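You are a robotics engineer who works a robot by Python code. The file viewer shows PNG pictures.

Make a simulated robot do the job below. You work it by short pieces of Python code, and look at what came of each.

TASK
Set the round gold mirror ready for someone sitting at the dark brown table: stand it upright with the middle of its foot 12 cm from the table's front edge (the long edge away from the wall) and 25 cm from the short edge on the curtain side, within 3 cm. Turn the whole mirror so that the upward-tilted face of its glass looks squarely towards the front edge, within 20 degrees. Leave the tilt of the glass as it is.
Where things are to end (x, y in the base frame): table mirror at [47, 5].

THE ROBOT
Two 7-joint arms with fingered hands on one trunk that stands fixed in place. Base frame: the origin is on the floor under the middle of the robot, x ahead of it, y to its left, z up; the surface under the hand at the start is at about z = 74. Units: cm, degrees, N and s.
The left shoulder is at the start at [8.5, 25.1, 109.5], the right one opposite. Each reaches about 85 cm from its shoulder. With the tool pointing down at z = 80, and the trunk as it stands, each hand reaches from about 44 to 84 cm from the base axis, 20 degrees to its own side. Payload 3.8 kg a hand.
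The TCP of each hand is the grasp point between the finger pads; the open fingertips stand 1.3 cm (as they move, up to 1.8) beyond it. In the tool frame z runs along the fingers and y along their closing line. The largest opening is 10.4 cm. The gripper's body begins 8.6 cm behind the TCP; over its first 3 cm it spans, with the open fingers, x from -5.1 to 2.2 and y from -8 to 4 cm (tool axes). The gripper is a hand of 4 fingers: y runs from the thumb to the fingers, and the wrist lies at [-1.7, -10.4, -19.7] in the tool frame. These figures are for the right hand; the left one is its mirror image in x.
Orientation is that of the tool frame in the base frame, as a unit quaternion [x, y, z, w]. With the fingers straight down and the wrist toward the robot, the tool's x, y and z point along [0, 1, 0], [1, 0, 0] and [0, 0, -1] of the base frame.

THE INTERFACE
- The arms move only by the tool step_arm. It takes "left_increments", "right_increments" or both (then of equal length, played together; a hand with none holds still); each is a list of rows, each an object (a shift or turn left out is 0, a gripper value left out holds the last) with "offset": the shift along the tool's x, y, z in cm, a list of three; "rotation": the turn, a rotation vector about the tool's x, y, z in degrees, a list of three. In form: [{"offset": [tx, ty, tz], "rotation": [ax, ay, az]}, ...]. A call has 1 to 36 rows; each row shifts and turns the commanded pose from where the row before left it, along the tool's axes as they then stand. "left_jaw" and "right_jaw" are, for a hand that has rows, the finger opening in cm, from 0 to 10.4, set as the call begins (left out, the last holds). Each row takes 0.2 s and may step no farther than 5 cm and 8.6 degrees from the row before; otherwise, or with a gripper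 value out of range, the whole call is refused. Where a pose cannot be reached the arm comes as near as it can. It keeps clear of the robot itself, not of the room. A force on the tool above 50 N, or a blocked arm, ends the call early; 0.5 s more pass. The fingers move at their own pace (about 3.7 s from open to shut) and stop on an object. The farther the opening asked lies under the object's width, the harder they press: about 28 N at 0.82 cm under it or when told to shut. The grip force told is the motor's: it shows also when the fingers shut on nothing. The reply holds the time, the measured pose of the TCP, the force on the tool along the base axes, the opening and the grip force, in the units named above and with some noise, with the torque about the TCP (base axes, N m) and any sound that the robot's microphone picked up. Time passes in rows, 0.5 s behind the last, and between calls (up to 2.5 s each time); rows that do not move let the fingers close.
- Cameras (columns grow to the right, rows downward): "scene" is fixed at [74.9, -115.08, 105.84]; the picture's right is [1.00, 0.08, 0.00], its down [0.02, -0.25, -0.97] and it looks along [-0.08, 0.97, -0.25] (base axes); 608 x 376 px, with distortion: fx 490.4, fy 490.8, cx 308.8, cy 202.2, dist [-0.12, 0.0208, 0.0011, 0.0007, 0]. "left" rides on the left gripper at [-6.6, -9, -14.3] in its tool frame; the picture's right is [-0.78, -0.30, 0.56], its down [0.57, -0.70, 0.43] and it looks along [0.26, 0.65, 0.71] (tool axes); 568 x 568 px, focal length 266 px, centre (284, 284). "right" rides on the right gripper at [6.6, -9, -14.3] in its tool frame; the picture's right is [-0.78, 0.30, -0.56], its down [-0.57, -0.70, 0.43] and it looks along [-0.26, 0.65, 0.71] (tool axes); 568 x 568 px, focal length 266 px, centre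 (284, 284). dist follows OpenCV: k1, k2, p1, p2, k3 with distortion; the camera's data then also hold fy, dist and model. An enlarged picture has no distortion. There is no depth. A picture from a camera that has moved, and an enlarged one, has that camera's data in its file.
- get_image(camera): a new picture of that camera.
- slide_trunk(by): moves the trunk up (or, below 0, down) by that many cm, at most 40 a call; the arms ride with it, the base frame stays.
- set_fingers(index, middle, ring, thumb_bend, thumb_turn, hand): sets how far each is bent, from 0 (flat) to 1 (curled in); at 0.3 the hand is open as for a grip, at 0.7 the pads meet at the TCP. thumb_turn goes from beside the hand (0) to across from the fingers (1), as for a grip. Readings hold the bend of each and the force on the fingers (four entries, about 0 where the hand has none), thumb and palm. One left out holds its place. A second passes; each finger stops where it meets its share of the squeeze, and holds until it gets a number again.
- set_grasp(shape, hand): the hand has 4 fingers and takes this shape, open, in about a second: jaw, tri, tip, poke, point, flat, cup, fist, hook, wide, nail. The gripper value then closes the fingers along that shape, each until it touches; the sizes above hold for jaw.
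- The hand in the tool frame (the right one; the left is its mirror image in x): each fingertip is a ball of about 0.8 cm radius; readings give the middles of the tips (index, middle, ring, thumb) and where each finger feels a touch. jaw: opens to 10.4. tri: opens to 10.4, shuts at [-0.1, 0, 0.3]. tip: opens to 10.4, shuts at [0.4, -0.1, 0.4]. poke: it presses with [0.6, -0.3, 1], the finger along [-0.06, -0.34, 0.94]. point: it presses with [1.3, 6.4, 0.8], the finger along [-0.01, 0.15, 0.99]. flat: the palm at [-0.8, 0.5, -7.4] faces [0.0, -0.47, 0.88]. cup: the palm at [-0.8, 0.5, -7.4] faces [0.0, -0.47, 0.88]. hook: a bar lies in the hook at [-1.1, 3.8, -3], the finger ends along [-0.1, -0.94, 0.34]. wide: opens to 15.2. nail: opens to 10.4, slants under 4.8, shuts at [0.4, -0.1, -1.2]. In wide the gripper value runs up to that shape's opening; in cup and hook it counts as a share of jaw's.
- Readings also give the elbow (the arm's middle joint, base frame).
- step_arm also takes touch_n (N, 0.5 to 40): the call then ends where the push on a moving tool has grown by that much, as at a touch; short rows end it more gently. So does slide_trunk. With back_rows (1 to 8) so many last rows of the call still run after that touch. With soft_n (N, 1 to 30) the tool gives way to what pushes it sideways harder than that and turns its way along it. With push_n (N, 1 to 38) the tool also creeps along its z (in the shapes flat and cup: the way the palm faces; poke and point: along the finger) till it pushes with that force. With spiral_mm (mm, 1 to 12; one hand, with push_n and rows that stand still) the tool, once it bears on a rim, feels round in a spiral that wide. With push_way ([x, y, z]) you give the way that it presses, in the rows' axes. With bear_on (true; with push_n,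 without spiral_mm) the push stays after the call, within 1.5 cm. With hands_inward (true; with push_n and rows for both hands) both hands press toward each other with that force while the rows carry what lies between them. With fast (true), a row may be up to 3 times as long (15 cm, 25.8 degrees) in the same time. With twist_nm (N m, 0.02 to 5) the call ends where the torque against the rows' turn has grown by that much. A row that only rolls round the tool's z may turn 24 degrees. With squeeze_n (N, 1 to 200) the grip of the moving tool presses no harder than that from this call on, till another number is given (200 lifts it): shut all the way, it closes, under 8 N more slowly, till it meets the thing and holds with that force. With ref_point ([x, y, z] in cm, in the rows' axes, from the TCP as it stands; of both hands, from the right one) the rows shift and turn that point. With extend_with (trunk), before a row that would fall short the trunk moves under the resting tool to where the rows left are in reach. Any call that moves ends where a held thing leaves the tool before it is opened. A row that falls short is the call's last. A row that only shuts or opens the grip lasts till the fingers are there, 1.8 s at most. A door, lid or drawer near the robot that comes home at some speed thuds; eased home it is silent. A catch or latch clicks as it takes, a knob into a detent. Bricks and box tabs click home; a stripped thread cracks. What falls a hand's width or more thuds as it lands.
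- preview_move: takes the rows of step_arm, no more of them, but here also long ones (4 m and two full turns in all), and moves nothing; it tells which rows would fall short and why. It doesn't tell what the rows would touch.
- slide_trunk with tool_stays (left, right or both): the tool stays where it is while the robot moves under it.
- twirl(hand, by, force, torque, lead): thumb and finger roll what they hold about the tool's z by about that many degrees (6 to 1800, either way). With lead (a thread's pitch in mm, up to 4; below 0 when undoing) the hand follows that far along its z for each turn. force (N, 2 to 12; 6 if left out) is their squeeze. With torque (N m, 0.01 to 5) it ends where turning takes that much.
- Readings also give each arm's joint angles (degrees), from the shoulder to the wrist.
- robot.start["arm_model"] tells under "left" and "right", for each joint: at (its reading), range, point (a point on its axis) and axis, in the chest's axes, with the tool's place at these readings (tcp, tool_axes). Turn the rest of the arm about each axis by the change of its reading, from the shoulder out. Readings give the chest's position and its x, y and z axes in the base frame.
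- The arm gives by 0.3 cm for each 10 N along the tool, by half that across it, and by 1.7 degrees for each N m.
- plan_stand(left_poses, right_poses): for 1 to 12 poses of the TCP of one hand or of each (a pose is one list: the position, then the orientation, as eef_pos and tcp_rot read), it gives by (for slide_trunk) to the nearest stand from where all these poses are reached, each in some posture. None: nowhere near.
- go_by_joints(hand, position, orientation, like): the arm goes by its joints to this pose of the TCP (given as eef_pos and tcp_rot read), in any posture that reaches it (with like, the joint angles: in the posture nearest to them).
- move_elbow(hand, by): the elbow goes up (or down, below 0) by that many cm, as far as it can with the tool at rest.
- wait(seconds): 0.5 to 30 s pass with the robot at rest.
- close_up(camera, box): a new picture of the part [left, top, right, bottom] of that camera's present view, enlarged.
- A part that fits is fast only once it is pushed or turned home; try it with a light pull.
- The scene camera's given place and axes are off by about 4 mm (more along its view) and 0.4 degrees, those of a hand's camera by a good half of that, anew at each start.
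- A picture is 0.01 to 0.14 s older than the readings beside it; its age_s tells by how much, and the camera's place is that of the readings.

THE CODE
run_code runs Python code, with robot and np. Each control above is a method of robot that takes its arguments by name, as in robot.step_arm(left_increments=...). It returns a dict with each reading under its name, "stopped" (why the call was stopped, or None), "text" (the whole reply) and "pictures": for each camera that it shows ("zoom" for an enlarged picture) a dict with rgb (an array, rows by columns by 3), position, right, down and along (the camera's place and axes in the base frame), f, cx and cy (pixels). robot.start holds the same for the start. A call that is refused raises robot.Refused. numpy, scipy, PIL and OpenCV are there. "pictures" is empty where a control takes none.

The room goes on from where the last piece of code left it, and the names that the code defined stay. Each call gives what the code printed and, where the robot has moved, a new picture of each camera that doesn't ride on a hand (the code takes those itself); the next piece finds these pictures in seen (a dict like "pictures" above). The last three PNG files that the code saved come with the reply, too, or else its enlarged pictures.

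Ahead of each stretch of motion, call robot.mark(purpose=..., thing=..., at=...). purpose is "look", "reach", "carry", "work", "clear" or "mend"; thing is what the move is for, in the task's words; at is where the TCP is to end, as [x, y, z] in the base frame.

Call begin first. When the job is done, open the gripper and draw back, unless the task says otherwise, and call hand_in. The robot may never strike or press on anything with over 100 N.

Request:
begin()

```text
The code runs in /workdir/runs/start0.
t: 0.0
left_eef_pos: [52.23, 29.14, 105.75]
left_tcp_rot: [0.707, 0.707, -0.001, 0.0]
left_contact_force: [-0.1, 0.4, -0.2]
left_torque: [0.01, -0.02, -0.02]
left_grip_width: 10.37
left_grasp_force: 0.0
left_shape: jaw
left_bend: [0.3, 0.3, 0.3, 0.3, 0.98]
left_finger forces: [0.0, 0.0, 0.0, 0.0, 0.0, 0.0]
left_fingertips: [[-1.26, 5.77, 0.36], [1.11, 6.04, 0.39], [3.55, 6.01, -0.02], [-0.01, -5.97, 0.09]]
left_joint angles: [78.4, 47.1, -27.1, 118.2, 61.5, -115.5, 43.3]
left_elbow: [30.85, 47.75, 103.39]
right_eef_pos: [57.82, -14.57, 96.22]
right_tcp_rot: [0.707, 0.707, -0.001, 0.0]
right_contact_force: [0.1, 0.4, 0.1]
right_torque: [-0.02, -0.01, 0.0]
right_grip_width: 10.38
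right_grasp_force: 0.0
right_shape: jaw
right_bend: [0.3, 0.3, 0.3, 0.3, 0.98]
right_finger forces: [0.0, 0.0, 0.1, 0.0, 0.1, 0.0]
right_fingertips: [[1.19, 5.92, 0.33], [-1.13, 5.95, 0.39], [-3.51, 5.91, 0.02], [-0.01, -5.98, 0.06]]
right_joint angles: [67.2, 18.9, -33.5, 111.2, 29.3, -115.5, 41.9]
right_elbow: [35.92, -34.2, 94.48]
trunk travel left (down, up): [-24.8, 50.8]
chest position: [7.07, 0.11, 109.76]
chest axes: [[0.9839, -0.0003, -0.1788], [0.0002, 1.0, -0.0006], [0.1788, 0.0005, 0.9839]]
at 0 s; pictures: scene
```

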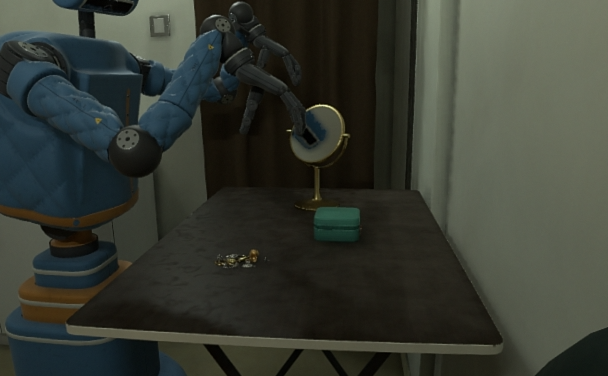

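```python
from PIL import Image
import json
def save(p,name):
    Image.fromarray(np.asarray(p['rgb']).astype(np.uint8)).save(name)
print(robot.start.keys())
print(robot.start['arm_model'])
z=robot.close_up(camera='scene',box=[260,90,390,250]); pz=z['pictures']['zoom']; save(pz,'z.png')
print({k:v for k,v in pz.items() if k!='rgb'}, pz['rgb'].shape)
L=robot.get_image(camera='left')['pictures']['left']; save(L,'l.png')
R=robot.get_image(camera='right')['pictures']['right']; save(R,'r.png')
for p in (L,R): print({k:v for k,v in p.items() if k!='rgb'})
```

```text
dict_keys(['stopped', 'text', 't', 'left_eef_pos', 'left_tcp_rot', 'left_contact_force', 'left_torque', 'left_grip_width', 'left_grasp_force', 'left_shape', 'left_bend', 'left_finger forces', 'left_fingertips', 'left_joint angles', 'left_elbow', 'right_eef_pos', 'right_tcp_rot', 'right_contact_force', 'right_torque', 'right_grip_width', 'right_grasp_force', 'right_shape', 'right_bend', 'right_finger forces', 'right_fingertips', 'right_joint angles', 'right_elbow', 'trunk travel left (down, up)', 'chest position', 'chest axes', 'pictures', 'arm_model'])
{'left': {'at': [78.45, 47.08, -27.09, 118.24, 61.55, -115.51, 43.35], 'range': [[-66.0, 170.0], [-23.0, 147.0], [-147.0, 147.0], [2.0, 144.0], [-164.0, 164.0], [-115.0, 115.0], [-172.0, 172.0]], 'point': [[1.52, 18.1, 0.04], [1.52, 25.0, 0.05], [7.98, 32.09, -1.24], [24.53, 47.7, -1.86], [28.17, 43.27, 6.3], [30.73, 30.72, 21.97], [34.78, 30.72, 18.25]], 'axis': [[0.0001, -1.0, -0.0006], [0.1962, -0.0005, 0.9806], [-0.6676, -0.7325, 0.1332], [0.5501, -0.6059, -0.5747], [-0.1261, 0.6201, -0.7744], [-0.4638, -0.7269, -0.5065], [-0.7371, -0.0006, 0.6758]], 'slides': [False, False, False, False, False, False, False], 'tcp': [44.57, 29.06, 4.54], 'tool_axes': [[-0.0001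, 1.0, 0.0008], [0.9833, 0.0, 0.182], [0.182, 0.0008, -0.9833]]}, 'right': {'at': [67.16, 18.9, -33.46, 111.2, 29.29, -115.49, 41.92], 'range': [[-66.0, 170.0], [-23.0, 147.0], [-147.0, 147.0], [2.0, 144.0], [-164.0, 164.0], [-115.0, 115.0], [-172.0, 172.0]], 'point': [[1.53, -18.23, 0.02], [1.53, -25.13, 0.02], [9.98, -28.26, -3.5], [31.12, -34.02, -9.63], [35.36, -28.61, -2.4], [38.12, -16.41, 13.5], [42.18, -16.41, 9.79]], 'axis': [[0.0001, -1.0, -0.0006], [-0.3843, 0.0005, -0.9232], [0.8735, -0.3236, -0.3638], [-0.0375, -0.7897, 0.6124], [0.1368, 0.603, 0.786], [0.4516, -0.7441, 0.4923], [0.737, 0.0002, -0.6759]], 'slides': [False, False, False, False, False, False, False], 'tcp': [51.97, -14.72, -3.92], 'tool_axes': [[-0.0001, 1.0, 0.0002], [0.9833, 0.0001, 0.1819], [0.1819, 0.0002, -0.9833]]}}
{'position': array([  74.9 , -115.08,  105.84]), 'right': array([0.9969, 0.0783, 0.    ]), 'down': array([ 0.0193, -0.2451, -0.9693]), 'along': array([-0.0759,  0.9663, -0.2459]), 'f': 1148.6, 'cx': 265.6, 'cy': 265.3, 'age_s': 0.111} (378, 608, 3)
{'position': array([ 43.34,  22.72, 120.29]), 'right': array([-0.2973, -0.7754, -0.5571]), 'down': array([-0.7013,  0.5733, -0.4237]), 'along': array([ 0.6479,  0.2647, -0.7142]), 'f': 265.7, 'cx': 284.0, 'cy': 284.0, 'age_s': 0.027}
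{'position': array([ 48.7 ,  -7.86, 110.6 ]), 'right': array([ 0.2956, -0.7754,  0.558 ]), 'down': array([-0.7024, -0.5723, -0.4231]), 'along': array([ 0.6475, -0.2669, -0.7139]), 'f': 265.7, 'cx': 284.0, 'cy': 284.0, 'age_s': 0.051}
at 0 s; pictures: z.png, l.png, r.png
```

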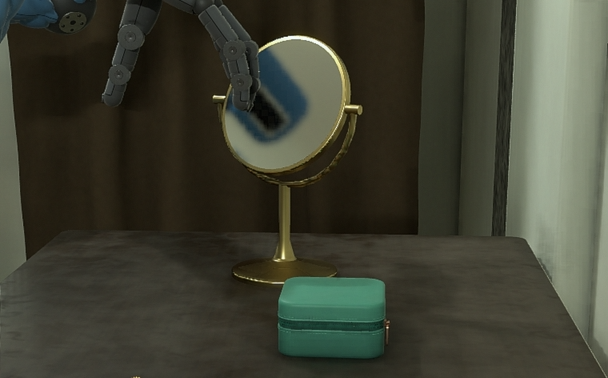

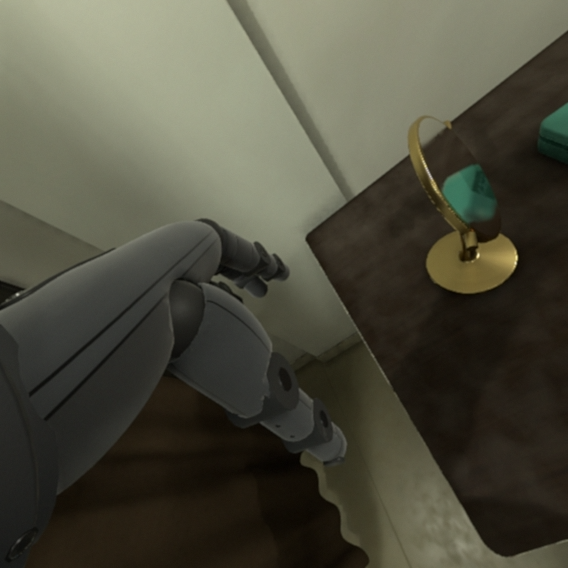

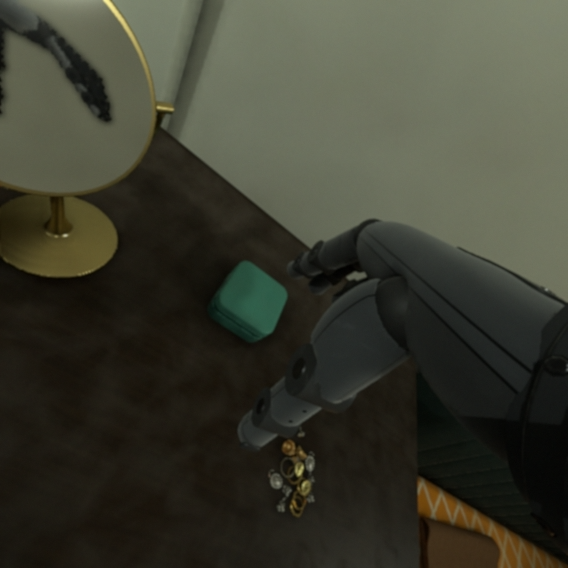

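```python
S=robot.get_image(camera='scene')['pictures']['scene']
print({k:v for k,v in S.items() if k!='rgb'})
ZS=robot.close_up(camera='scene',box=[230,98,410,218])['pictures']['zoom']; 
ZL=robot.close_up(camera='left',box=[370,105,568,303])['pictures']['zoom']; 
ZR=robot.close_up(camera='right',box=[0,0,290,290])['pictures']['zoom']; 
def up(p,name,s=2):
    im=Image.fromarray(np.asarray(p['rgb']).astype(np.uint8)); im.resize((im.width*s,im.height*s),Image.LANCZOS).save(name)
for p,n in ((ZS,'zs.png'),(ZL,'zl.png'),(ZR,'zr.png')):
    up(p,n); print({k:v for k,v in p.items() if k!='rgb'},p['rgb'].shape)
```

```text
{'position': array([  74.9 , -115.08,  105.84]), 'right': array([0.9969, 0.0783, 0.    ]), 'down': array([ 0.0193, -0.2451, -0.9693]), 'along': array([-0.0759,  0.9663, -0.2459]), 'f': 490.4, 'cx': 308.8, 'cy': 202.2, 'fy': 490.8, 'dist': array([-0.12  ,  0.0208,  0.0011,  0.0007,  0.    ]), 'model': 'radial', 'age_s': 0.111}
{'position': array([  74.9 , -115.08,  105.84]), 'right': array([0.9969, 0.0783, 0.    ]), 'down': array([ 0.0193, -0.2451, -0.9693]), 'along': array([-0.0759,  0.9663, -0.2459]), 'f': 1528.8, 'cx': 268.5, 'cy': 328.2, 'age_s': 0.111} (378, 608, 3)
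{'position': array([ 43.34,  22.72, 120.29]), 'right': array([-0.2973, -0.7754, -0.5571]), 'down': array([-0.7013,  0.5733, -0.4237]), 'along': array([ 0.6479,  0.2647, -0.7142]), 'f': 762.3, 'cx': -246.7, 'cy': 513.5, 'age_s': 0.027} (568, 568, 3)
{'position': array([ 48.7 ,  -7.86, 110.6 ]), 'right': array([ 0.2956, -0.7754,  0.558 ]), 'down': array([-0.7024, -0.5723, -0.4231]), 'along': array([ 0.6475, -0.2669, -0.7139]), 'f': 520.5, 'cx': 556.2, 'cy': 556.2, 'age_s': 0.051} (568, 568, 3)
at 0 s; pictures: zs.png, zl.png, zr.png
```

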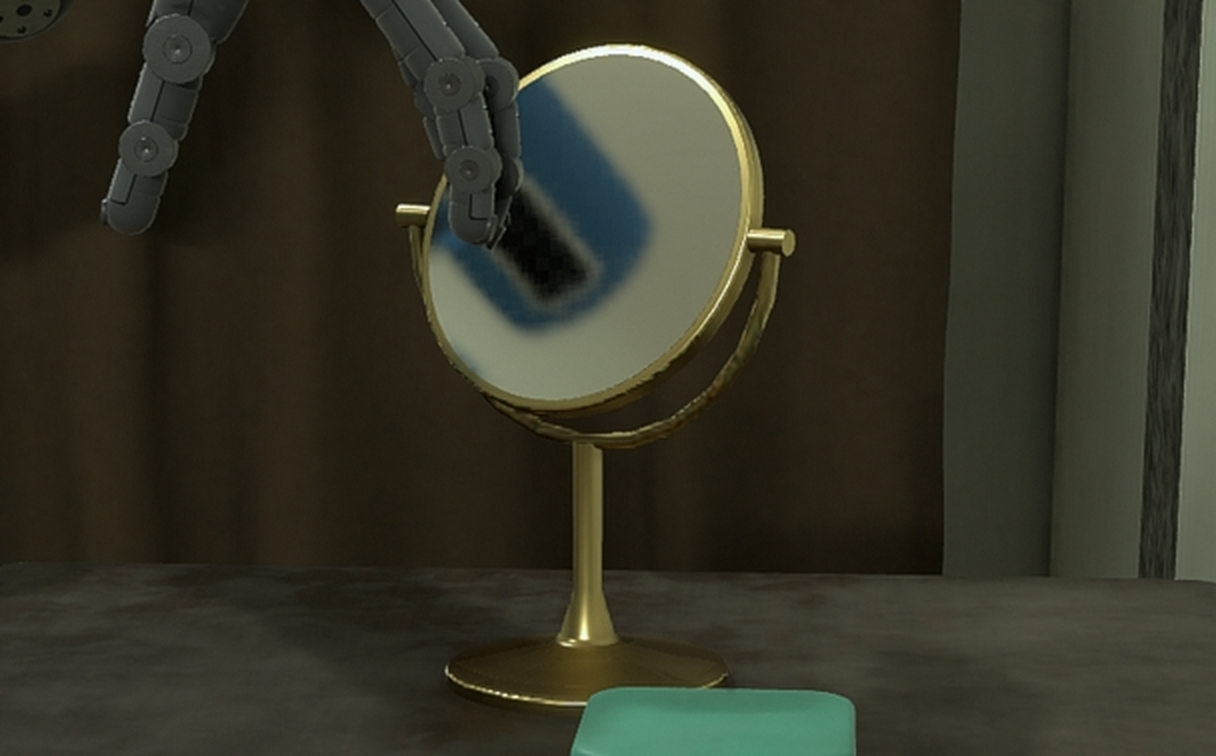

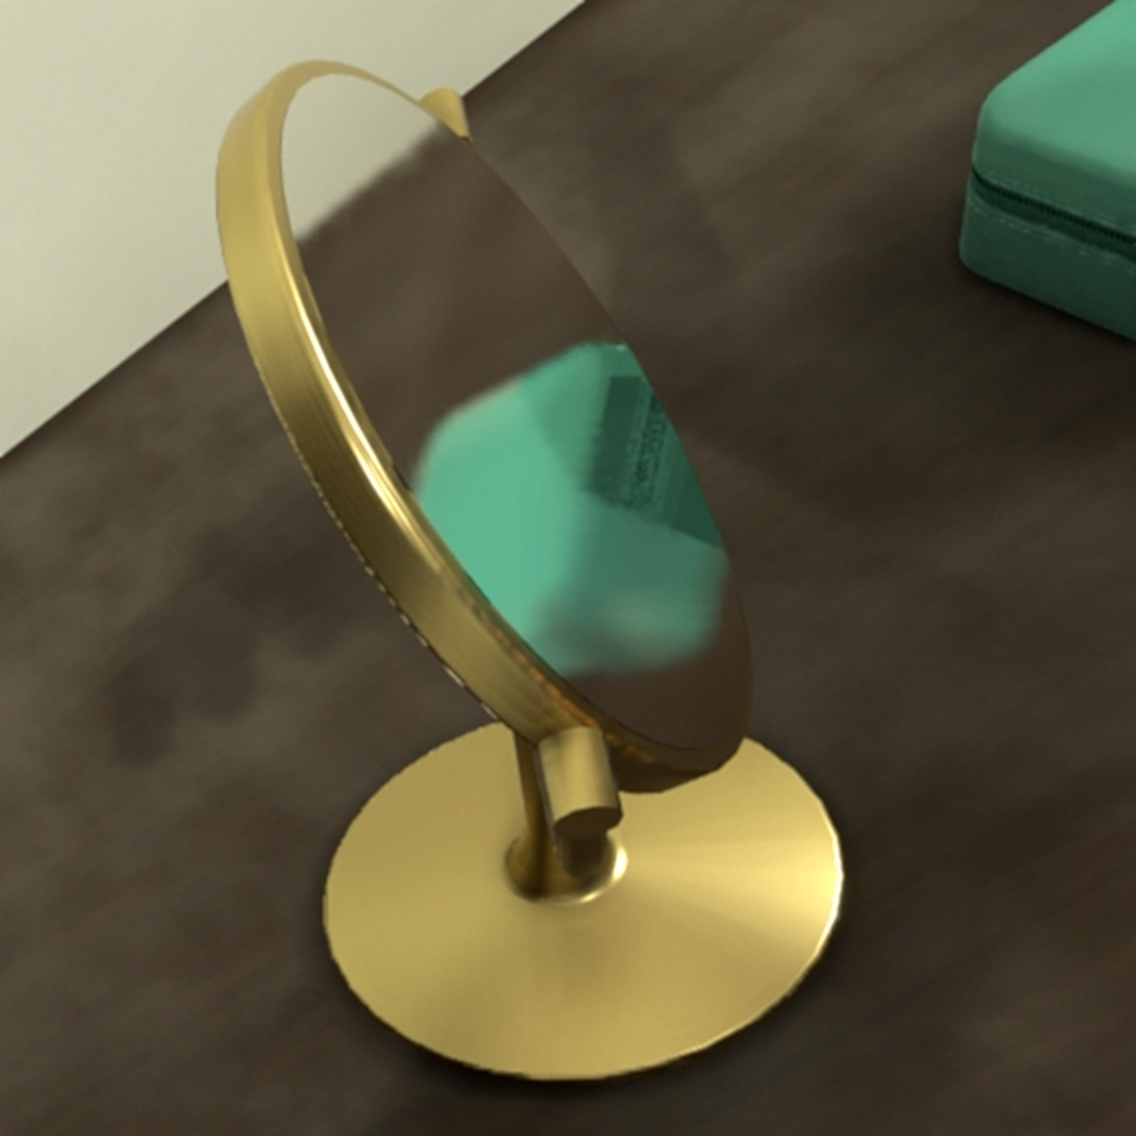

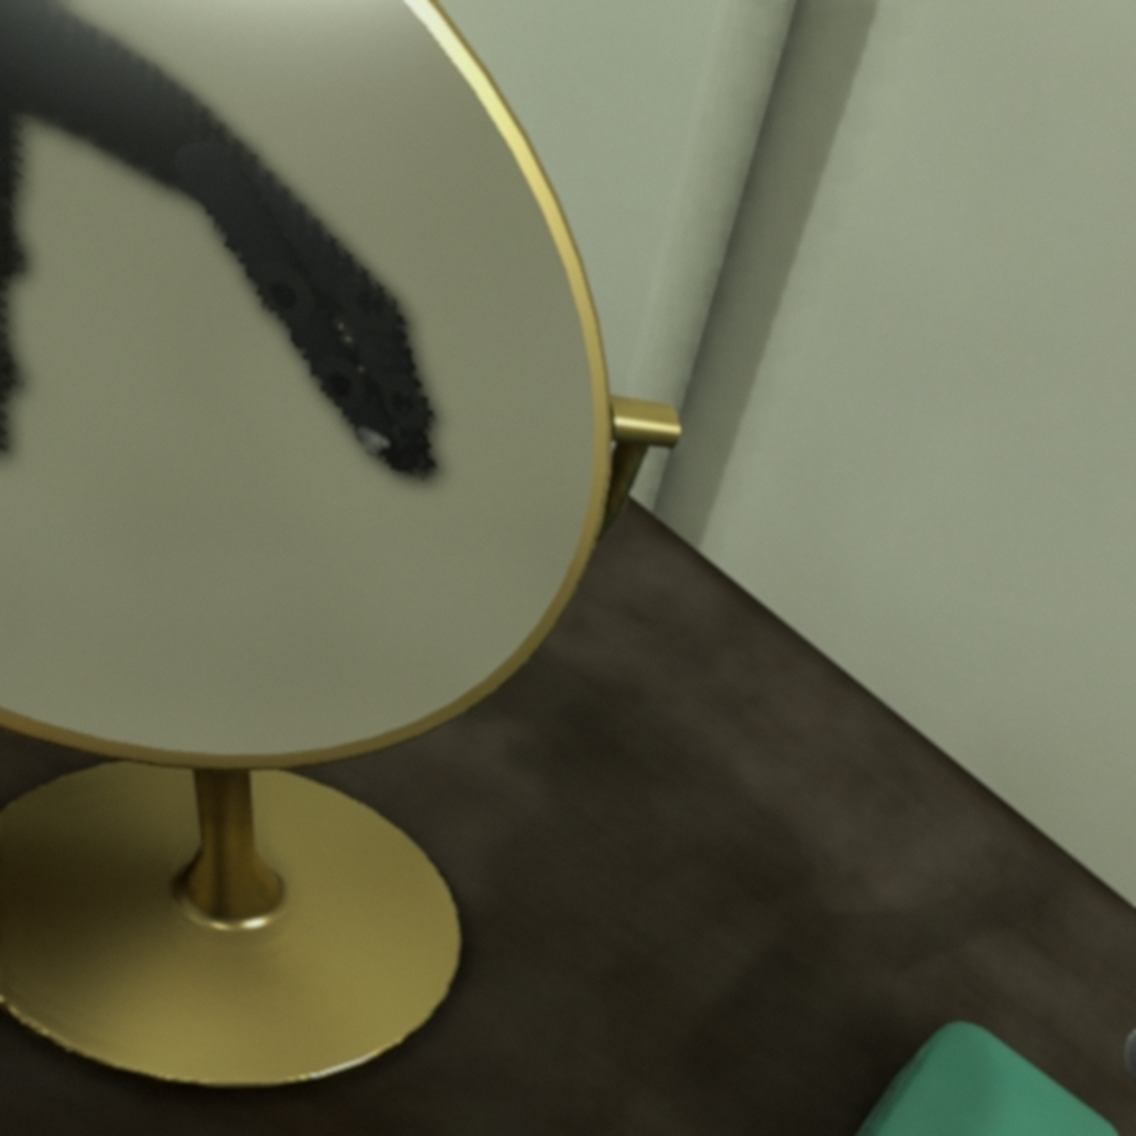

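```python
import cv2
from scipy.spatial.transform import Rotation as Rot
from scipy.optimize import least_squares
np.set_printoptions(precision=2,suppress=True)
def ray(p,u,v,s=1):
    if s!=1: u=(u+.5)/s-.5; v=(v+.5)/s-.5
    if 'dist' in p:
        K=np.array([[p['f'],0,p['cx']],[0,p['fy'],p['cy']],[0,0,1]])
        x,y=cv2.undistortPoints(np.array([[[u,v]]],float),K,np.array(p['dist']))[0,0]
    else:
        x=(u-p['cx'])/p['f']; y=(v-p['cy'])/p['f']
    d=x*np.array(p['right'])+y*np.array(p['down'])+np.array(p['along'])
    return np.array(p['position']),d/np.linalg.norm(d)
def proj(p,P,s=1):
    P=np.atleast_2d(P)-np.array(p['position'])
    x=P@p['right']/(P@p['along']); y=P@p['down']/(P@p['along'])
    if 'dist' in p:
        k1,k2,p1,p2,k3=p['dist']; r=x*x+y*y; g=1+k1*r+k2*r*r
        x,y=x*g+2*p1*x*y+p2*(r+2*x*x), y*g+p1*(r+2*y*y)+2*p2*x*y
    return (np.stack([x*p['f']+p['cx'],y*p.get('fy',p['f'])+p['cy']],1)+.5)*s-.5
def tri(*rs):
    A=np.zeros((3,3));b=np.zeros(3)
    for o,d in rs:
        M=np.eye(3)-np.outer(d,d);A+=M;b+=M@o
    P=np.linalg.solve(A,b)
    return P,[round(float(np.linalg.norm(np.cross(P-o,d))),2) for o,d in rs]
def onz(r,z):
    o,d=r; return o+d*(z-o[2])/d[2]
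print('stem base',tri(ray(ZS,587,640,2),ray(ZL,565,862,2),ray(ZR,229,893,2)))
print('pin right end',tri(ray(ZS,789,242,2),ray(ZR,677,425,2),ray(ZL,440,100,2)))
print('pin left end',tri(ray(ZS,399,215,2),ray(ZL,587,822,2)))
for z in (73.5,74,74.5):
  print(z)
  for n,r in dict(sFL=ray(S,66,324),sFR=ray(S,503,345),sBL=ray(S,221,187),sBR=ray(S,418,191),lB=ray(L,305,237),lF=ray(L,497,560),lE=ray(L,400,400),lW=ray(L,567,32),lFr=ray(L,567,542),rW=ray(R,162,128),rS=ray(R,417,400),rS2=ray(R,418,560)).items(): print(n,onz(r,z))
```

```text
stem base (array([66.45,  8.53, 74.94]), [0.84, 0.83, 0.24])
pin right end (array([75.01,  3.44, 92.49]), [0.32, 0.44, 0.5])
pin left end (array([58.39, 12.99, 91.98]), [0.67, 0.67])
73.5
sFL [ 36.78 -58.76  73.5 ]
sFR [ 95.17 -59.25  73.5 ]
sBL [36.55 28.82 73.5 ]
sBR [96.15 28.03 73.5 ]
lB [94.59 29.71 73.5 ]
lF [34.02 29.69 73.5 ]
lE [52.02 29.95 73.5 ]
lW [ 94.81 -34.36  73.5 ]
lFr [33.82 22.6  73.5 ]
rW [96.21 14.   73.5 ]
rS [ 77.98 -62.07  73.5 ]
rS2 [ 51.55 -61.15  73.5 ]
74
sFL [ 37.37 -59.63  74.  ]
sFR [ 94.86 -60.12  74.  ]
sBL [37.15 26.6  74.  ]
sBR [95.82 25.82 74.  ]
lB [94.05 29.63 74.  ]
lF [34.12 29.62 74.  ]
lE [51.93 29.87 74.  ]
lW [ 94.26 -33.75  74.  ]
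lFr [33.92 22.6  74.  ]
rW [95.57 13.7  74.  ]
rS [ 77.59 -61.34  74.  ]
rS2 [ 51.51 -60.43  74.  ]
74.5
sFL [ 37.96 -60.5   74.5 ]
sFR [ 94.55 -60.98  74.5 ]
sBL [37.74 24.37 74.5 ]
sBR [95.49 23.61 74.5 ]
lB [93.5  29.56 74.5 ]
lF [34.22 29.55 74.5 ]
lE [51.83 29.79 74.5 ]
lW [ 93.71 -33.14  74.5 ]
lFr [34.02 22.6  74.5 ]
rW [94.93 13.41 74.5 ]
rS [ 77.19 -60.61  74.5 ]
rS2 [ 51.47 -59.71  74.5 ]
at 0 s; pictures: none, as the robot has not moved
```

```python
footL=[(324,910),(335,855),(390,778),(450,740),(790,768),(830,820),(843,880),(826,945),(770,1008),(680,1058),(570,1079),(470,1066),(390,1025),(340,968)]
footR=[(100,767),(30,793),(330,783),(410,835),(450,890),(461,940),(440,1000),(370,1057),(250,1085),(130,1072),(40,1031)]
footS=[(445,673),(728,672),(500,699),(560,705)]
rimS=[(620,54),(700,85),(737,150),(742,210),(725,275),(680,340),(620,385),(555,399),(490,383),(445,330),(430,270),(440,205),(560,68)]
rimR=[(405,5),(490,115),(555,240),(590,370),(590,490),(550,600),(470,690),(350,743),(230,754),(100,738),(5,710)]
def pert(p,e):
    q=dict(p); Rm=Rot.from_rotvec(np.radians(e[3:])).as_matrix()
    q['position']=np.array(p['position'])+e[:3]
    for k in('right','down','along'): q[k]=Rm@np.array(p[k])
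    return q
def res(x):
    cx,cy,rf,zb,zp,hl,yaw,tilt,rg,off,zf=x[:11]
    s,l,r=pert(ZS,x[11:17]),pert(ZL,x[17:23]),pert(ZR,x[23:29])
    o=[]
    for p,pts,w in((l,footL,1),(r,footR,1),(s,footS,.4)):
        for u,v in pts: o.append(w*(np.linalg.norm(onz(ray(p,u,v,2),zf)[:2]-[cx,cy])-rf)/.08)
    def pt(p,u,v,P,sg=.1):
        oo,d=ray(p,u,v,2); o.extend(np.cross(P-oo,d)/sg)
    B=np.array([cx,cy,zb]);C=np.array([cx,cy,zp]);a=np.array([np.cos(np.radians(yaw)),np.sin(np.radians(yaw)),0])
    pt(s,587,641,B);pt(l,565,862,B);pt(r,229,890,B)
    pt(s,789,242,C+a*hl);pt(r,677,425,C+a*hl);pt(s,400,215,C-a*hl,.15);pt(l,587,822,C-a*hl)
    n=np.array([a[1],-a[0],0])*np.cos(np.radians(tilt))+np.array([0,0,np.sin(np.radians(tilt))])
    G=C+off*n
    for p,pts in((s,rimS),(r,rimR)):
        for u,v in pts:
            oo,d=ray(p,u,v,2);P=oo+d*((G-oo)@n)/(d@n);o.append((np.linalg.norm(P-G)-rg)/.1)
    o.append((zf-74.3)/.4)
    o.extend(x[11:17]/[.3,.6,.3,.3,.3,.3]);o.extend(x[17:29]/.17)
    return np.array(o)
x0=np.r_[66.5,8.3,5.9,75,92.2,9.6,-30,20,7.3,.6,74.3,np.zeros(18)]
sol=least_squares(res,x0); X=sol.x
print(X[:11]);print(X[11:].reshape(3,6));print(sol.cost, len(sol.fun))
s=pert(ZS,X[11:17])
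def height(u,v):
    o,d=ray(s,u,v,2); t=(X[:2]-o[:2])@d[:2]/(d[:2]@d[:2]); return o+t*d
for n,uv in dict(top=(587,445),coneTop=(587,588),l=(573,520),r=(602,520),mtop=(620,44)).items(): print(n,height(*uv))
Sc=pert(S,X[11:17]);Lc=pert(L,X[17:23]);Rc=pert(R,X[23:29])
for n,r in dict(sFL=ray(Sc,66,324),sFR=ray(Sc,503,345),sBL=ray(Sc,221,187),sBR=ray(Sc,418,191),lB=ray(Lc,305,237),lF=ray(Lc,497,560),lE=ray(Lc,400,400),lW=ray(Lc,567,32),lFr=ray(Lc,567,542),rW=ray(Rc,162,128),rS=ray(Rc,417,400),box1=ray(Rc,209,315),box2=ray(Rc,250,343),jew=ray(Rc,295,475)).items(): print(n,onz(r,X[10]-.3))
```

```text
[ 65.72   8.44   6.01  75.73  92.91   9.55 -30.09  25.42   7.37   0.44
  74.52]
[[-0.2  -0.66  0.15  0.26  0.18  0.56]
 [ 0.22 -0.07  0.   -0.12 -0.18  0.01]
 [-0.16  0.12 -0.09  0.02  0.28  0.06]]
19.408194427668704 93
top [65.72  8.44 84.05]
coneTop [65.72  8.44 78.01]
l [65.14  8.4  80.9 ]
r [66.34  8.48 80.9 ]
mtop [ 67.01   8.52 100.28]
sFL [ 36.16 -59.97  74.22]
sFR [ 94.1  -60.22  74.22]
sBL [34.58 28.93 74.22]
sBR [94.47 27.85 74.22]
lB [94.33 29.46 74.22]
lF [34.53 29.41 74.22]
lE [52.25 29.67 74.22]
lW [ 94.72 -33.99  74.22]
lFr [34.34 22.43 74.22]
rW [94.54 13.57 74.22]
rS [ 76.94 -60.49  74.22]
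box1 [ 67.32 -12.22  74.22]
box2 [ 67.06 -19.84  74.22]
jew [ 54.03 -33.61  74.22]
at 0 s; pictures: none, as the robot has not moved
```

```python
for uv in((305,455),(320,490),(340,520),(365,560)): print('curtain',onz(ray(Lc,*uv),2))
def Rg(az,p):
    a,p=np.radians([az,p]); z=np.array([np.cos(a)*np.cos(p),np.sin(a)*np.cos(p),-np.sin(p)]); y=np.array([-np.sin(a),np.cos(a),0])
    return Rot.from_matrix(np.stack([np.cross(y,z),y,z],1))
def rows(start,poses):
    p,r=start; out=[]
    for P,Q in poses:
        out.append({'offset':[float(v) for v in r.inv().apply(np.array(P)-p)],'rotation':[float(v) for v in np.degrees((r.inv()*Q).as_rotvec())]})
        p,r=np.array(P),Q
    return out
st=robot.start
cur=(np.array(st['left_eef_pos']),Rot.from_quat(st['left_tcp_rot']))
M=np.array([X[0],X[1],80.8]);T=np.array([46.8,4.8,80.8])
for az in(-30,-45,-60):
    Q=Rg(az,12);Q2=Rg(az-60,12)
    ps=[(M-Q.apply([0,0,12]),Q),(M,Q),(M+[0,0,3],Q),(T+[0,0,3],Q2),(T,Q2),(T-Q2.apply([0,0,14]),Q2)]
    print(az,robot.preview_move(left_increments=rows(cur,ps))['text'])
am=st['arm_model']['left'];CP=np.array(st['chest position']);CA=np.array(st['chest axes']).T
def fk(q):
    Rm=np.eye(3);t=np.zeros(3);pts=[]
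    for i in range(7):
        p=np.array(am['point'][i]);pts.append(Rm@p+t)
        Ri=Rot.from_rotvec(np.array(am['axis'][i])*np.radians(q[i]-am['at'][i])).as_matrix()
        t=t+Rm@(p-Ri@p);Rm=Rm@Ri
    return CA@(Rm@am['tcp']+t)+CP,Rot.from_matrix(CA@Rm@np.array(am['tool_axes']).T),np.array(pts)@CA.T+CP
print(fk(am['at'])[0],fk(am['at'])[1].as_quat(),fk(am['at'])[2])
rg=np.array(am['range'])
def ik(P,Q,q0):
    q0=np.clip(q0,rg[:,0]+.01,rg[:,1]-.01)
    def f(q):
        p,r,_=fk(q);return np.r_[p-P,np.degrees((r*Q.inv()).as_rotvec())*.5,(q-q0)*.003]
    s=least_squares(f,q0,bounds=(rg[:,0],rg[:,1]));return s.x,np.linalg.norm(s.fun[:6])
for az in(-30,-45,-60):
    Q=Rg(az,12);Q2=Rg(az-60,12);q=np.array(am['at'])
    for P,QQ in [(M-Q.apply([0,0,12]),Q),(M,Q),(T,Q2),(T-Q2.apply([0,0,14]),Q2)]:
        q,e=ik(P,QQ,q);pts=fk(q)[2];print(az,q.round(),round(e,2),'elbow',pts[3],'w',pts[5],pts[6])
```

```text
curtain [63.76 88.03  2.  ]
curtain [50.67 86.24  2.  ]
curtain [40.23 82.11  2.  ]
curtain [28.64 78.04  2.  ]
-30 every row is in reach
left fingertips at the last pose, as now bent (base frame): [[52.5, 18.0, 85.1], [52.6, 18.4, 82.8], [52.6, 19.2, 80.5], [40.6, 18.4, 83.9]]
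-45 every row is in reach
left fingertips at the last pose, as now bent (base frame): [[55.7, 16.0, 85.1], [55.9, 16.3, 82.8], [56.2, 17.2, 80.5], [44.4, 19.5, 83.9]]
-60 every row is in reach
left fingertips at the last pose, as now bent (base frame): [[58.3, 13.3, 85.1], [58.6, 13.5, 82.8], [59.0, 14.3, 80.5], [48.2, 19.6, 83.9]]
[ 51.74  29.16 106.24] [0.71 0.71 0.   0.  ] [[  8.58  18.21 109.52]
 [  8.58  25.11 109.52]
 [ 14.71  32.2  107.09]
 [ 30.88  47.8  103.52]
 [ 35.92  43.37 110.9 ]
 [ 41.24  30.83 125.86]
 [ 44.56  30.83 121.48]]
-30 [ -4. -23.  -5. 121. -24. -26.  82.] 0.01 elbow [ 4.15 12.27 80.12] w [33.39 15.07 85.75] [38.76 15.78 84.84]
-30 [ 15. -23.  -6.  94. -52. -23. 112.] 0.01 elbow [13.94 12.24 80.3 ] w [43.55  9.2  83.26] [48.93  9.91 82.34]
-30 [ 32.  49. -59. 115. -11.  -5. 137.] 0.0 elbow [18.6  47.81 88.71] w [36.36 24.37 83.25] [39.67 20.07 82.33]
-30 [ 22.  69. -45. 115.  -2.  14. 138.] 0.0 elbow [13.52 54.36 96.53] w [36.36 38.07 86.17] [39.67 33.77 85.25]
-45 [  3. -14.   6. 119.  21. -36.  50.] 0.0 elbow [ 7.84 17.69 78.01] w [36.2  23.21 85.75] [41.58 22.5  84.83]
-45 [ 16. -23.   4.  97.  11. -25.  48.] 0.0 elbow [14.82 12.71 80.27] w [44.5  14.9  83.25] [49.88 14.2  82.34]
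-45 [ 12.  -2.   4. 105.  73. -75.  13.] 0.0 elbow [12.52 24.4  77.39] w [41.78 26.41 83.25] [43.86 21.4  82.34]
-45 [ 21.  11.  15.  96.  86. -85.  13.] 0.0 elbow [17.27 32.03 79.1 ] w [45.33 39.64 86.16] [47.41 34.63 85.25]
-60 [ 12.   5.   6. 110.  47. -41.  43.] 0.0 elbow [12.37 28.03 77.49] w [41.03 30.34 85.74] [46.04 28.27 84.83]
-60 [ 21.  -8.  -1.  94.  36. -32.  40.] 0.0 elbow [17.35 20.78 78.65] w [46.9  20.18 83.25] [51.91 18.11 82.34]
-60 [ 22.   5.  -2.  93.  84. -83.   9.] 0.0 elbow [18.   27.79 78.65] w [47.55 26.97 83.25] [48.26 21.59 82.34]
-60 [ 37.  15.   5.  74.  92. -93.   4.] 0.0 elbow [25.11 33.63 83.01] w [54.39 38.83 86.16] [55.11 33.45 85.25]
at 0 s; pictures: scene
```

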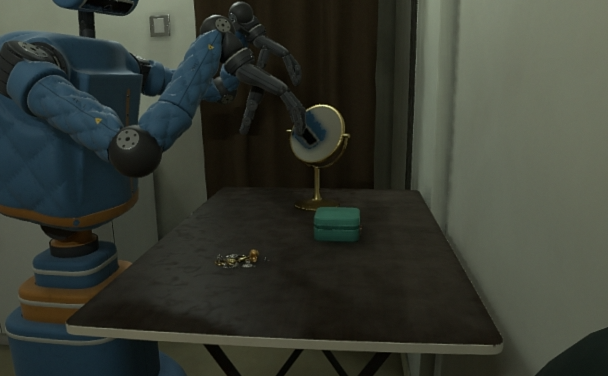

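```python
from scipy.spatial.transform import Slerp
from scipy.spatial import cKDTree
def mirror_pts(c,yaw,dz=0,tilt=X[7],stem=True):
    a=np.array([np.cos(np.radians(yaw)),np.sin(np.radians(yaw)),0]);h=np.array([a[1],-a[0],0]);Z=np.array([0,0,1.])
    t=np.radians(tilt);n=h*np.cos(t)+Z*np.sin(t);u=-h*np.sin(t)+Z*np.cos(t);C=np.array([c[0],c[1],X[4]+dz])
    th=np.linspace(0,2*np.pi,60)[:,None];o=[]
    o.append(C+X[9]*n+X[8]*(np.cos(th)*a+np.sin(th)*u))
    o.append(C+8.7*(np.cos(th/2)*a-np.sin(th/2)*Z))
    o.append(np.array([C+a*X[5],C-a*X[5]]))
    o.append(np.array([c[0],c[1],X[10]+dz])+X[2]*(np.cos(th)*a+np.sin(th)*h))
    if stem:o.append(np.array([[c[0],c[1],z+dz] for z in np.arange(75.7,84.1,.5)]))
    return np.vstack(o)
AZ=-45;PIT=12;Q=Rg(AZ,PIT);zt=Q.apply([0,0,1])
def bez(cp,t):
    cp=[np.array(c,float) for c in cp]
    while len(cp)>1: cp=[(1-t)*a+t*b for a,b in zip(cp,cp[1:])]
    return cp[0]
ease=lambda t:t*t*(3-2*t)
N=22;sl=Slerp([0,1],Rot.concatenate([cur[1],Q]))
cp=[cur[0],[54,29,92],M-22*zt,M-7*zt]
ps=[(bez(cp,.5*ease(i/N)+.5*i/N),sl(ease(min(1,i/(N-3))))) for i in range(1,N+1)]
hand=np.array([[x,y,z] for x in(-2.5,0,2.5,5.1) for y,z in((5,1),(7,-3),(7,-6),(4,-9),(0,-9),(-4,-9),(-8,-9),(-8,-12),(0,-13))]+[[0,-5,1],[0,-7,-3],[0,-7,-6],[-6.6,-9,-14.3]])
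tree=cKDTree(mirror_pts(X[:2],X[6]));q=np.array(am['at'])
for P,QQ in ps:
    H=P+QQ.apply(hand);q,e=ik(P,QQ,q);print(P,round(tree.query(H)[0].min(),1),round(H[:,2].min(),1),q.round(),round(e,2))
rw=rows(cur,ps);print(max(np.linalg.norm(r['offset']) for r in rw),max(np.linalg.norm(r['rotation']) for r in rw))
print(robot.preview_move(left_increments=rw)['text'])
```

```text
[ 52.36  29.12 104.7 ] 15.9 103.7 [  76.   48.  -27.  118.   60. -113.   43.] 0.0
[ 52.49  29.07 103.46] 15.5 102.3 [  73.   49.  -26.  120.   60. -110.   45.] 0.0
[ 52.6   28.96 102.08] 15.0 100.8 [  68.   50.  -24.  122.   59. -107.   47.] 0.0
[ 52.71  28.8  100.58] 14.7 99.1 [  63.   51.  -22.  124.   58. -103.   50.] 0.0
[52.78 28.56 99.02] 14.3 97.3 [ 56.  52. -19. 126.  56. -98.  53.] 0.0
[52.85 28.24 97.42] 14.1 95.4 [ 49.  53. -15. 128.  54. -92.  57.] 0.0
[52.9  27.81 95.83] 13.6 93.5 [ 41.  53. -11. 130.  51. -87.  61.] 0.0
[52.95 27.29 94.28] 13.2 91.6 [ 32.  51.  -7. 132.  47. -81.  64.] 0.0
[53.03 26.65 92.77] 12.8 89.7 [ 25.  48.  -3. 134.  42. -76.  68.] 0.0
[53.15 25.9  91.35] 12.4 87.9 [ 18.  43.  -1. 134.  37. -70.  70.] 0.0
[53.33 25.05 90.02] 12.1 86.2 [ 13.  38.  -0. 135.  31. -65.  73.] 0.0
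[53.59 24.1  88.79] 11.7 84.7 [  9.  32.  -0. 134.  26. -60.  75.] 0.0
[53.96 23.06 87.66] 11.3 83.3 [  6.  27.  -1. 133.  21. -54.  76.] 0.0
[54.43 21.95 86.66] 10.3 82.0 [  4.  21.  -1. 131.  17. -49.  77.] 0.0
[55.02 20.78 85.76] 9.3 80.9 [  3.  15.  -2. 129.  13. -44.  78.] 0.0
[55.73 19.58 84.97] 8.4 80.0 [  3.  11.  -3. 126.  10. -40.  79.] 0.0
[56.53 18.38 84.29] 7.5 79.2 [  3.   6.  -4. 123.   8. -36.  79.] 0.0
[57.4  17.2  83.71] 6.8 78.5 [  4.   3.  -5. 120.   6. -33.  80.] 0.0
[58.32 16.06 83.23] 6.2 78.0 [  5.   1.  -5. 118.   4. -32.  79.] 0.0
[59.24 15.01 82.82] 5.6 77.6 [  6.  -1.  -6. 115.   2. -31.  79.] 0.0
[60.11 14.07 82.5 ] 4.5 77.3 [  8.  -3.  -6. 113.   1. -30.  79.] 0.0
[60.88 13.28 82.26] 3.6 77.1 [  9.  -4.  -7. 111.   0. -30.  79.] 0.0
1.646411858427326 6.955384602553945
every row is in reach
left fingertips at the last pose, as now bent (base frame): [[65.2, 17.1, 83.6], [65.1, 17.4, 81.4], [64.4, 18.0, 79.1], [56.5, 9.0, 82.5]]
at 0 s; pictures: scene
```

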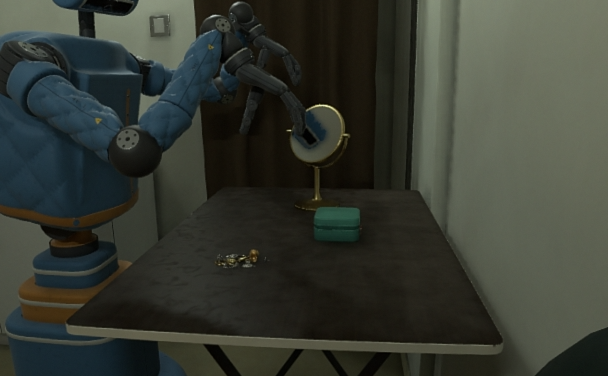

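```python
robot.mark(purpose='reach',thing='table mirror',at=[float(v) for v in M])
r=robot.step_arm(left_increments=rw,left_jaw=6.0)
cmd=ps[-1]
print(r['text'])
L1=robot.get_image(camera='left')['pictures']['left']
ZS1=robot.close_up(camera='scene',box=[200,98,400,228])['pictures']['zoom']
def overlay(p,pts,name,s=2,e=None):
    im=cv2.resize(np.asarray(p['rgb']).astype(np.uint8),None,fx=s,fy=s,interpolation=cv2.INTER_CUBIC)
    for u,v in proj(pert(p,e) if e is not None else p,pts,s):
        if abs(u)<5000 and abs(v)<5000: cv2.circle(im,(int(round(u)),int(round(v))),2,(255,0,0),-1)
    Image.fromarray(im).save(name)
overlay(L1,mirror_pts(X[:2],X[6]),'l1.png');overlay(ZS1,mirror_pts(X[:2],X[6]),'zs1.png',e=X[11:17])
```

```text
t: 5.5
left_eef_pos: [60.87, 13.3, 82.45]
left_tcp_rot: [0.301, 0.719, -0.24, 0.579]
left_contact_force: [-0.2, 0.4, -0.2]
left_torque: [0.01, 0.0, 0.01]
left_grip_width: 6.1
left_grasp_force: 0.0
left_shape: jaw
left_bend: [0.47, 0.47, 0.47, 0.46, 0.99]
left_finger forces: [0.0, 0.1, 0.0, 0.1, 0.1, 0.0]
left_fingertips: [[-0.98, 3.63, 0.41], [1.12, 3.91, 0.34], [3.28, 3.81, 0.02], [0.04, -3.9, 0.35]]
left_joint angles: [12.3, 12.6, -19.6, 112.2, -17.4, -33.4, 111.6]
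left_elbow: [12.48, 30.96, 77.9]
right_eef_pos: [57.83, -14.62, 96.19]
right_tcp_rot: [0.707, 0.707, -0.001, 0.0]
right_contact_force: [0.6, -0.5, -0.3]
right_torque: [-0.04, -0.03, -0.02]
right_grip_width: 10.38
right_grasp_force: 0.1
right_shape: jaw
right_bend: [0.3, 0.3, 0.3, 0.3, 0.98]
right_finger forces: [0.0, 0.0, 0.1, 0.1, 0.0, 0.0]
right_fingertips: [[1.19, 5.92, 0.33], [-1.13, 5.95, 0.39], [-3.51, 5.91, 0.02], [-0.01, -5.98, 0.06]]
right_joint angles: [67.1, 18.9, -33.5, 111.0, 29.3, -115.4, 41.9]
right_elbow: [35.92, -34.2, 94.48]
left joints allow a turn about the tool's z of: [310.0, -140.0]
trunk travel left (down, up): [-24.8, 50.8]
chest position: [6.96, -0.14, 109.85]
chest axes: [[0.984, 0.0, -0.1781], [0.0, 1.0, 0.0], [0.1781, 0.0, 0.984]]
at 6 s; pictures: scene, l1.png, zs1.png
```

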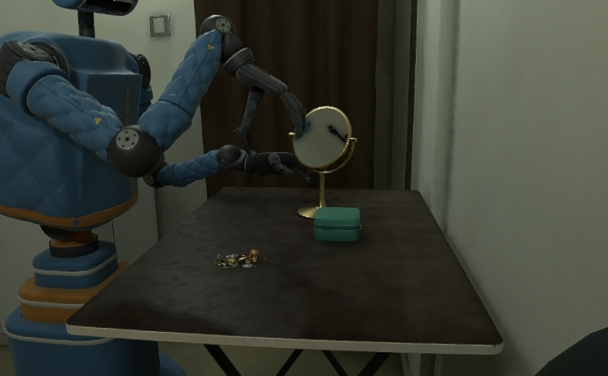

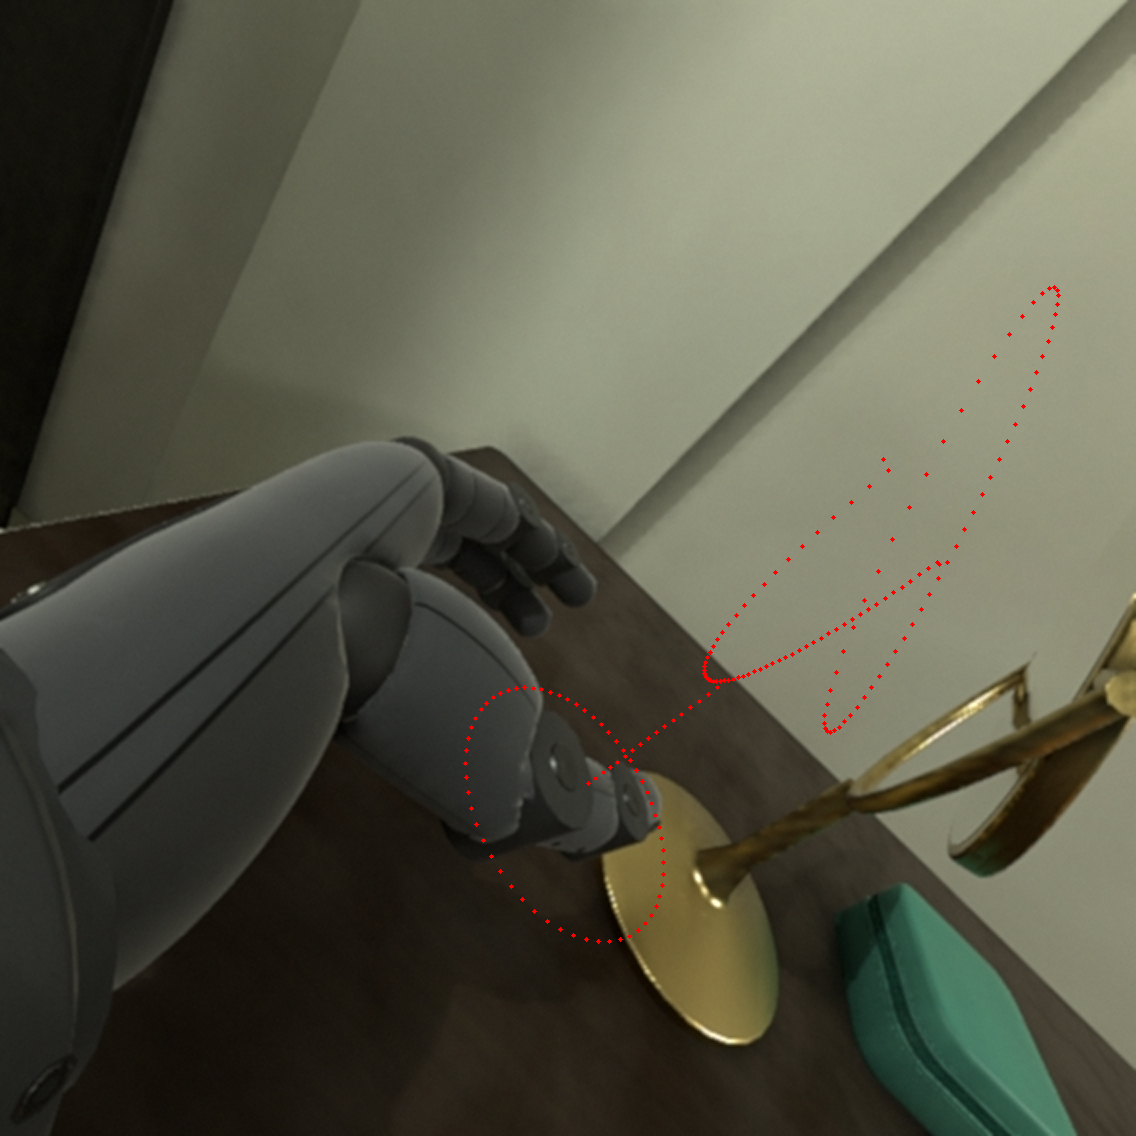

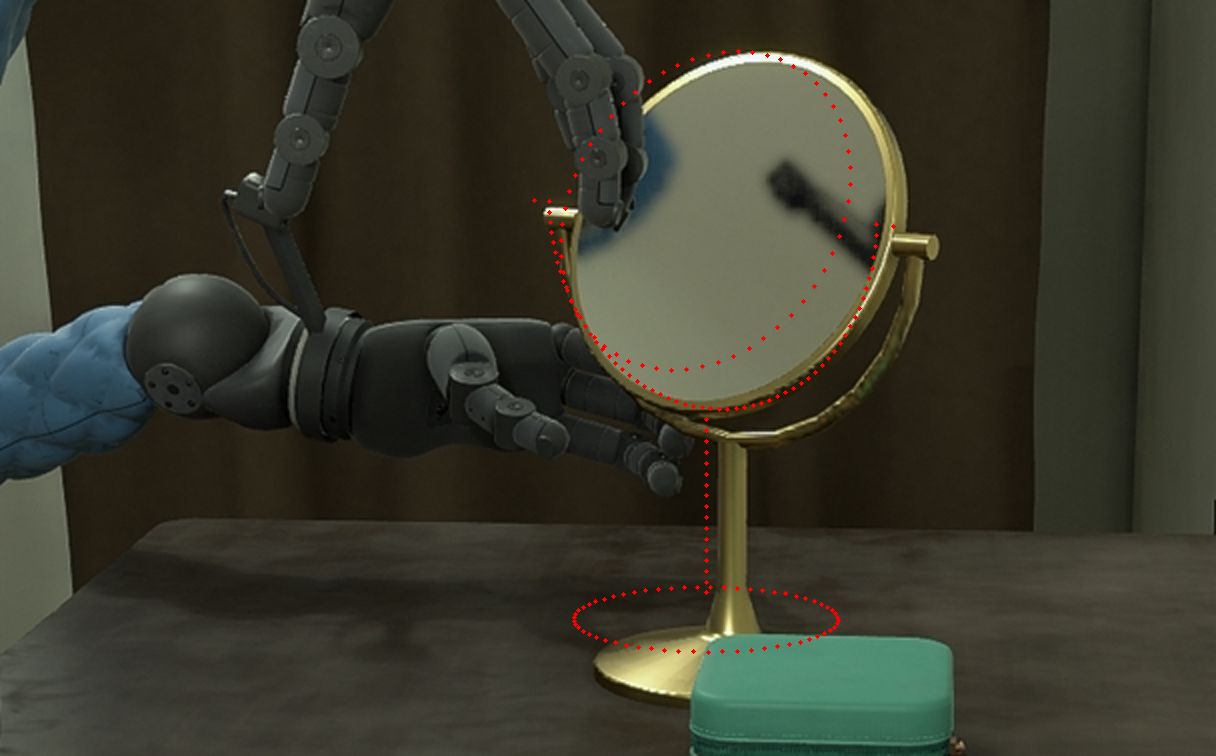

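```python
ZS2=robot.close_up(camera='scene',box=[230,100,420,225])['pictures']['zoom']
ZL2=robot.close_up(camera='left',box=[278,270,568,560])['pictures']['zoom']
R2=robot.get_image(camera='right')['pictures']['right']
up(ZS2,'zs2.png');up(ZL2,'zl2.png');up(R2,'r2.png')
```

```text
at 6 s; pictures: zs2.png, zl2.png, r2.png
```

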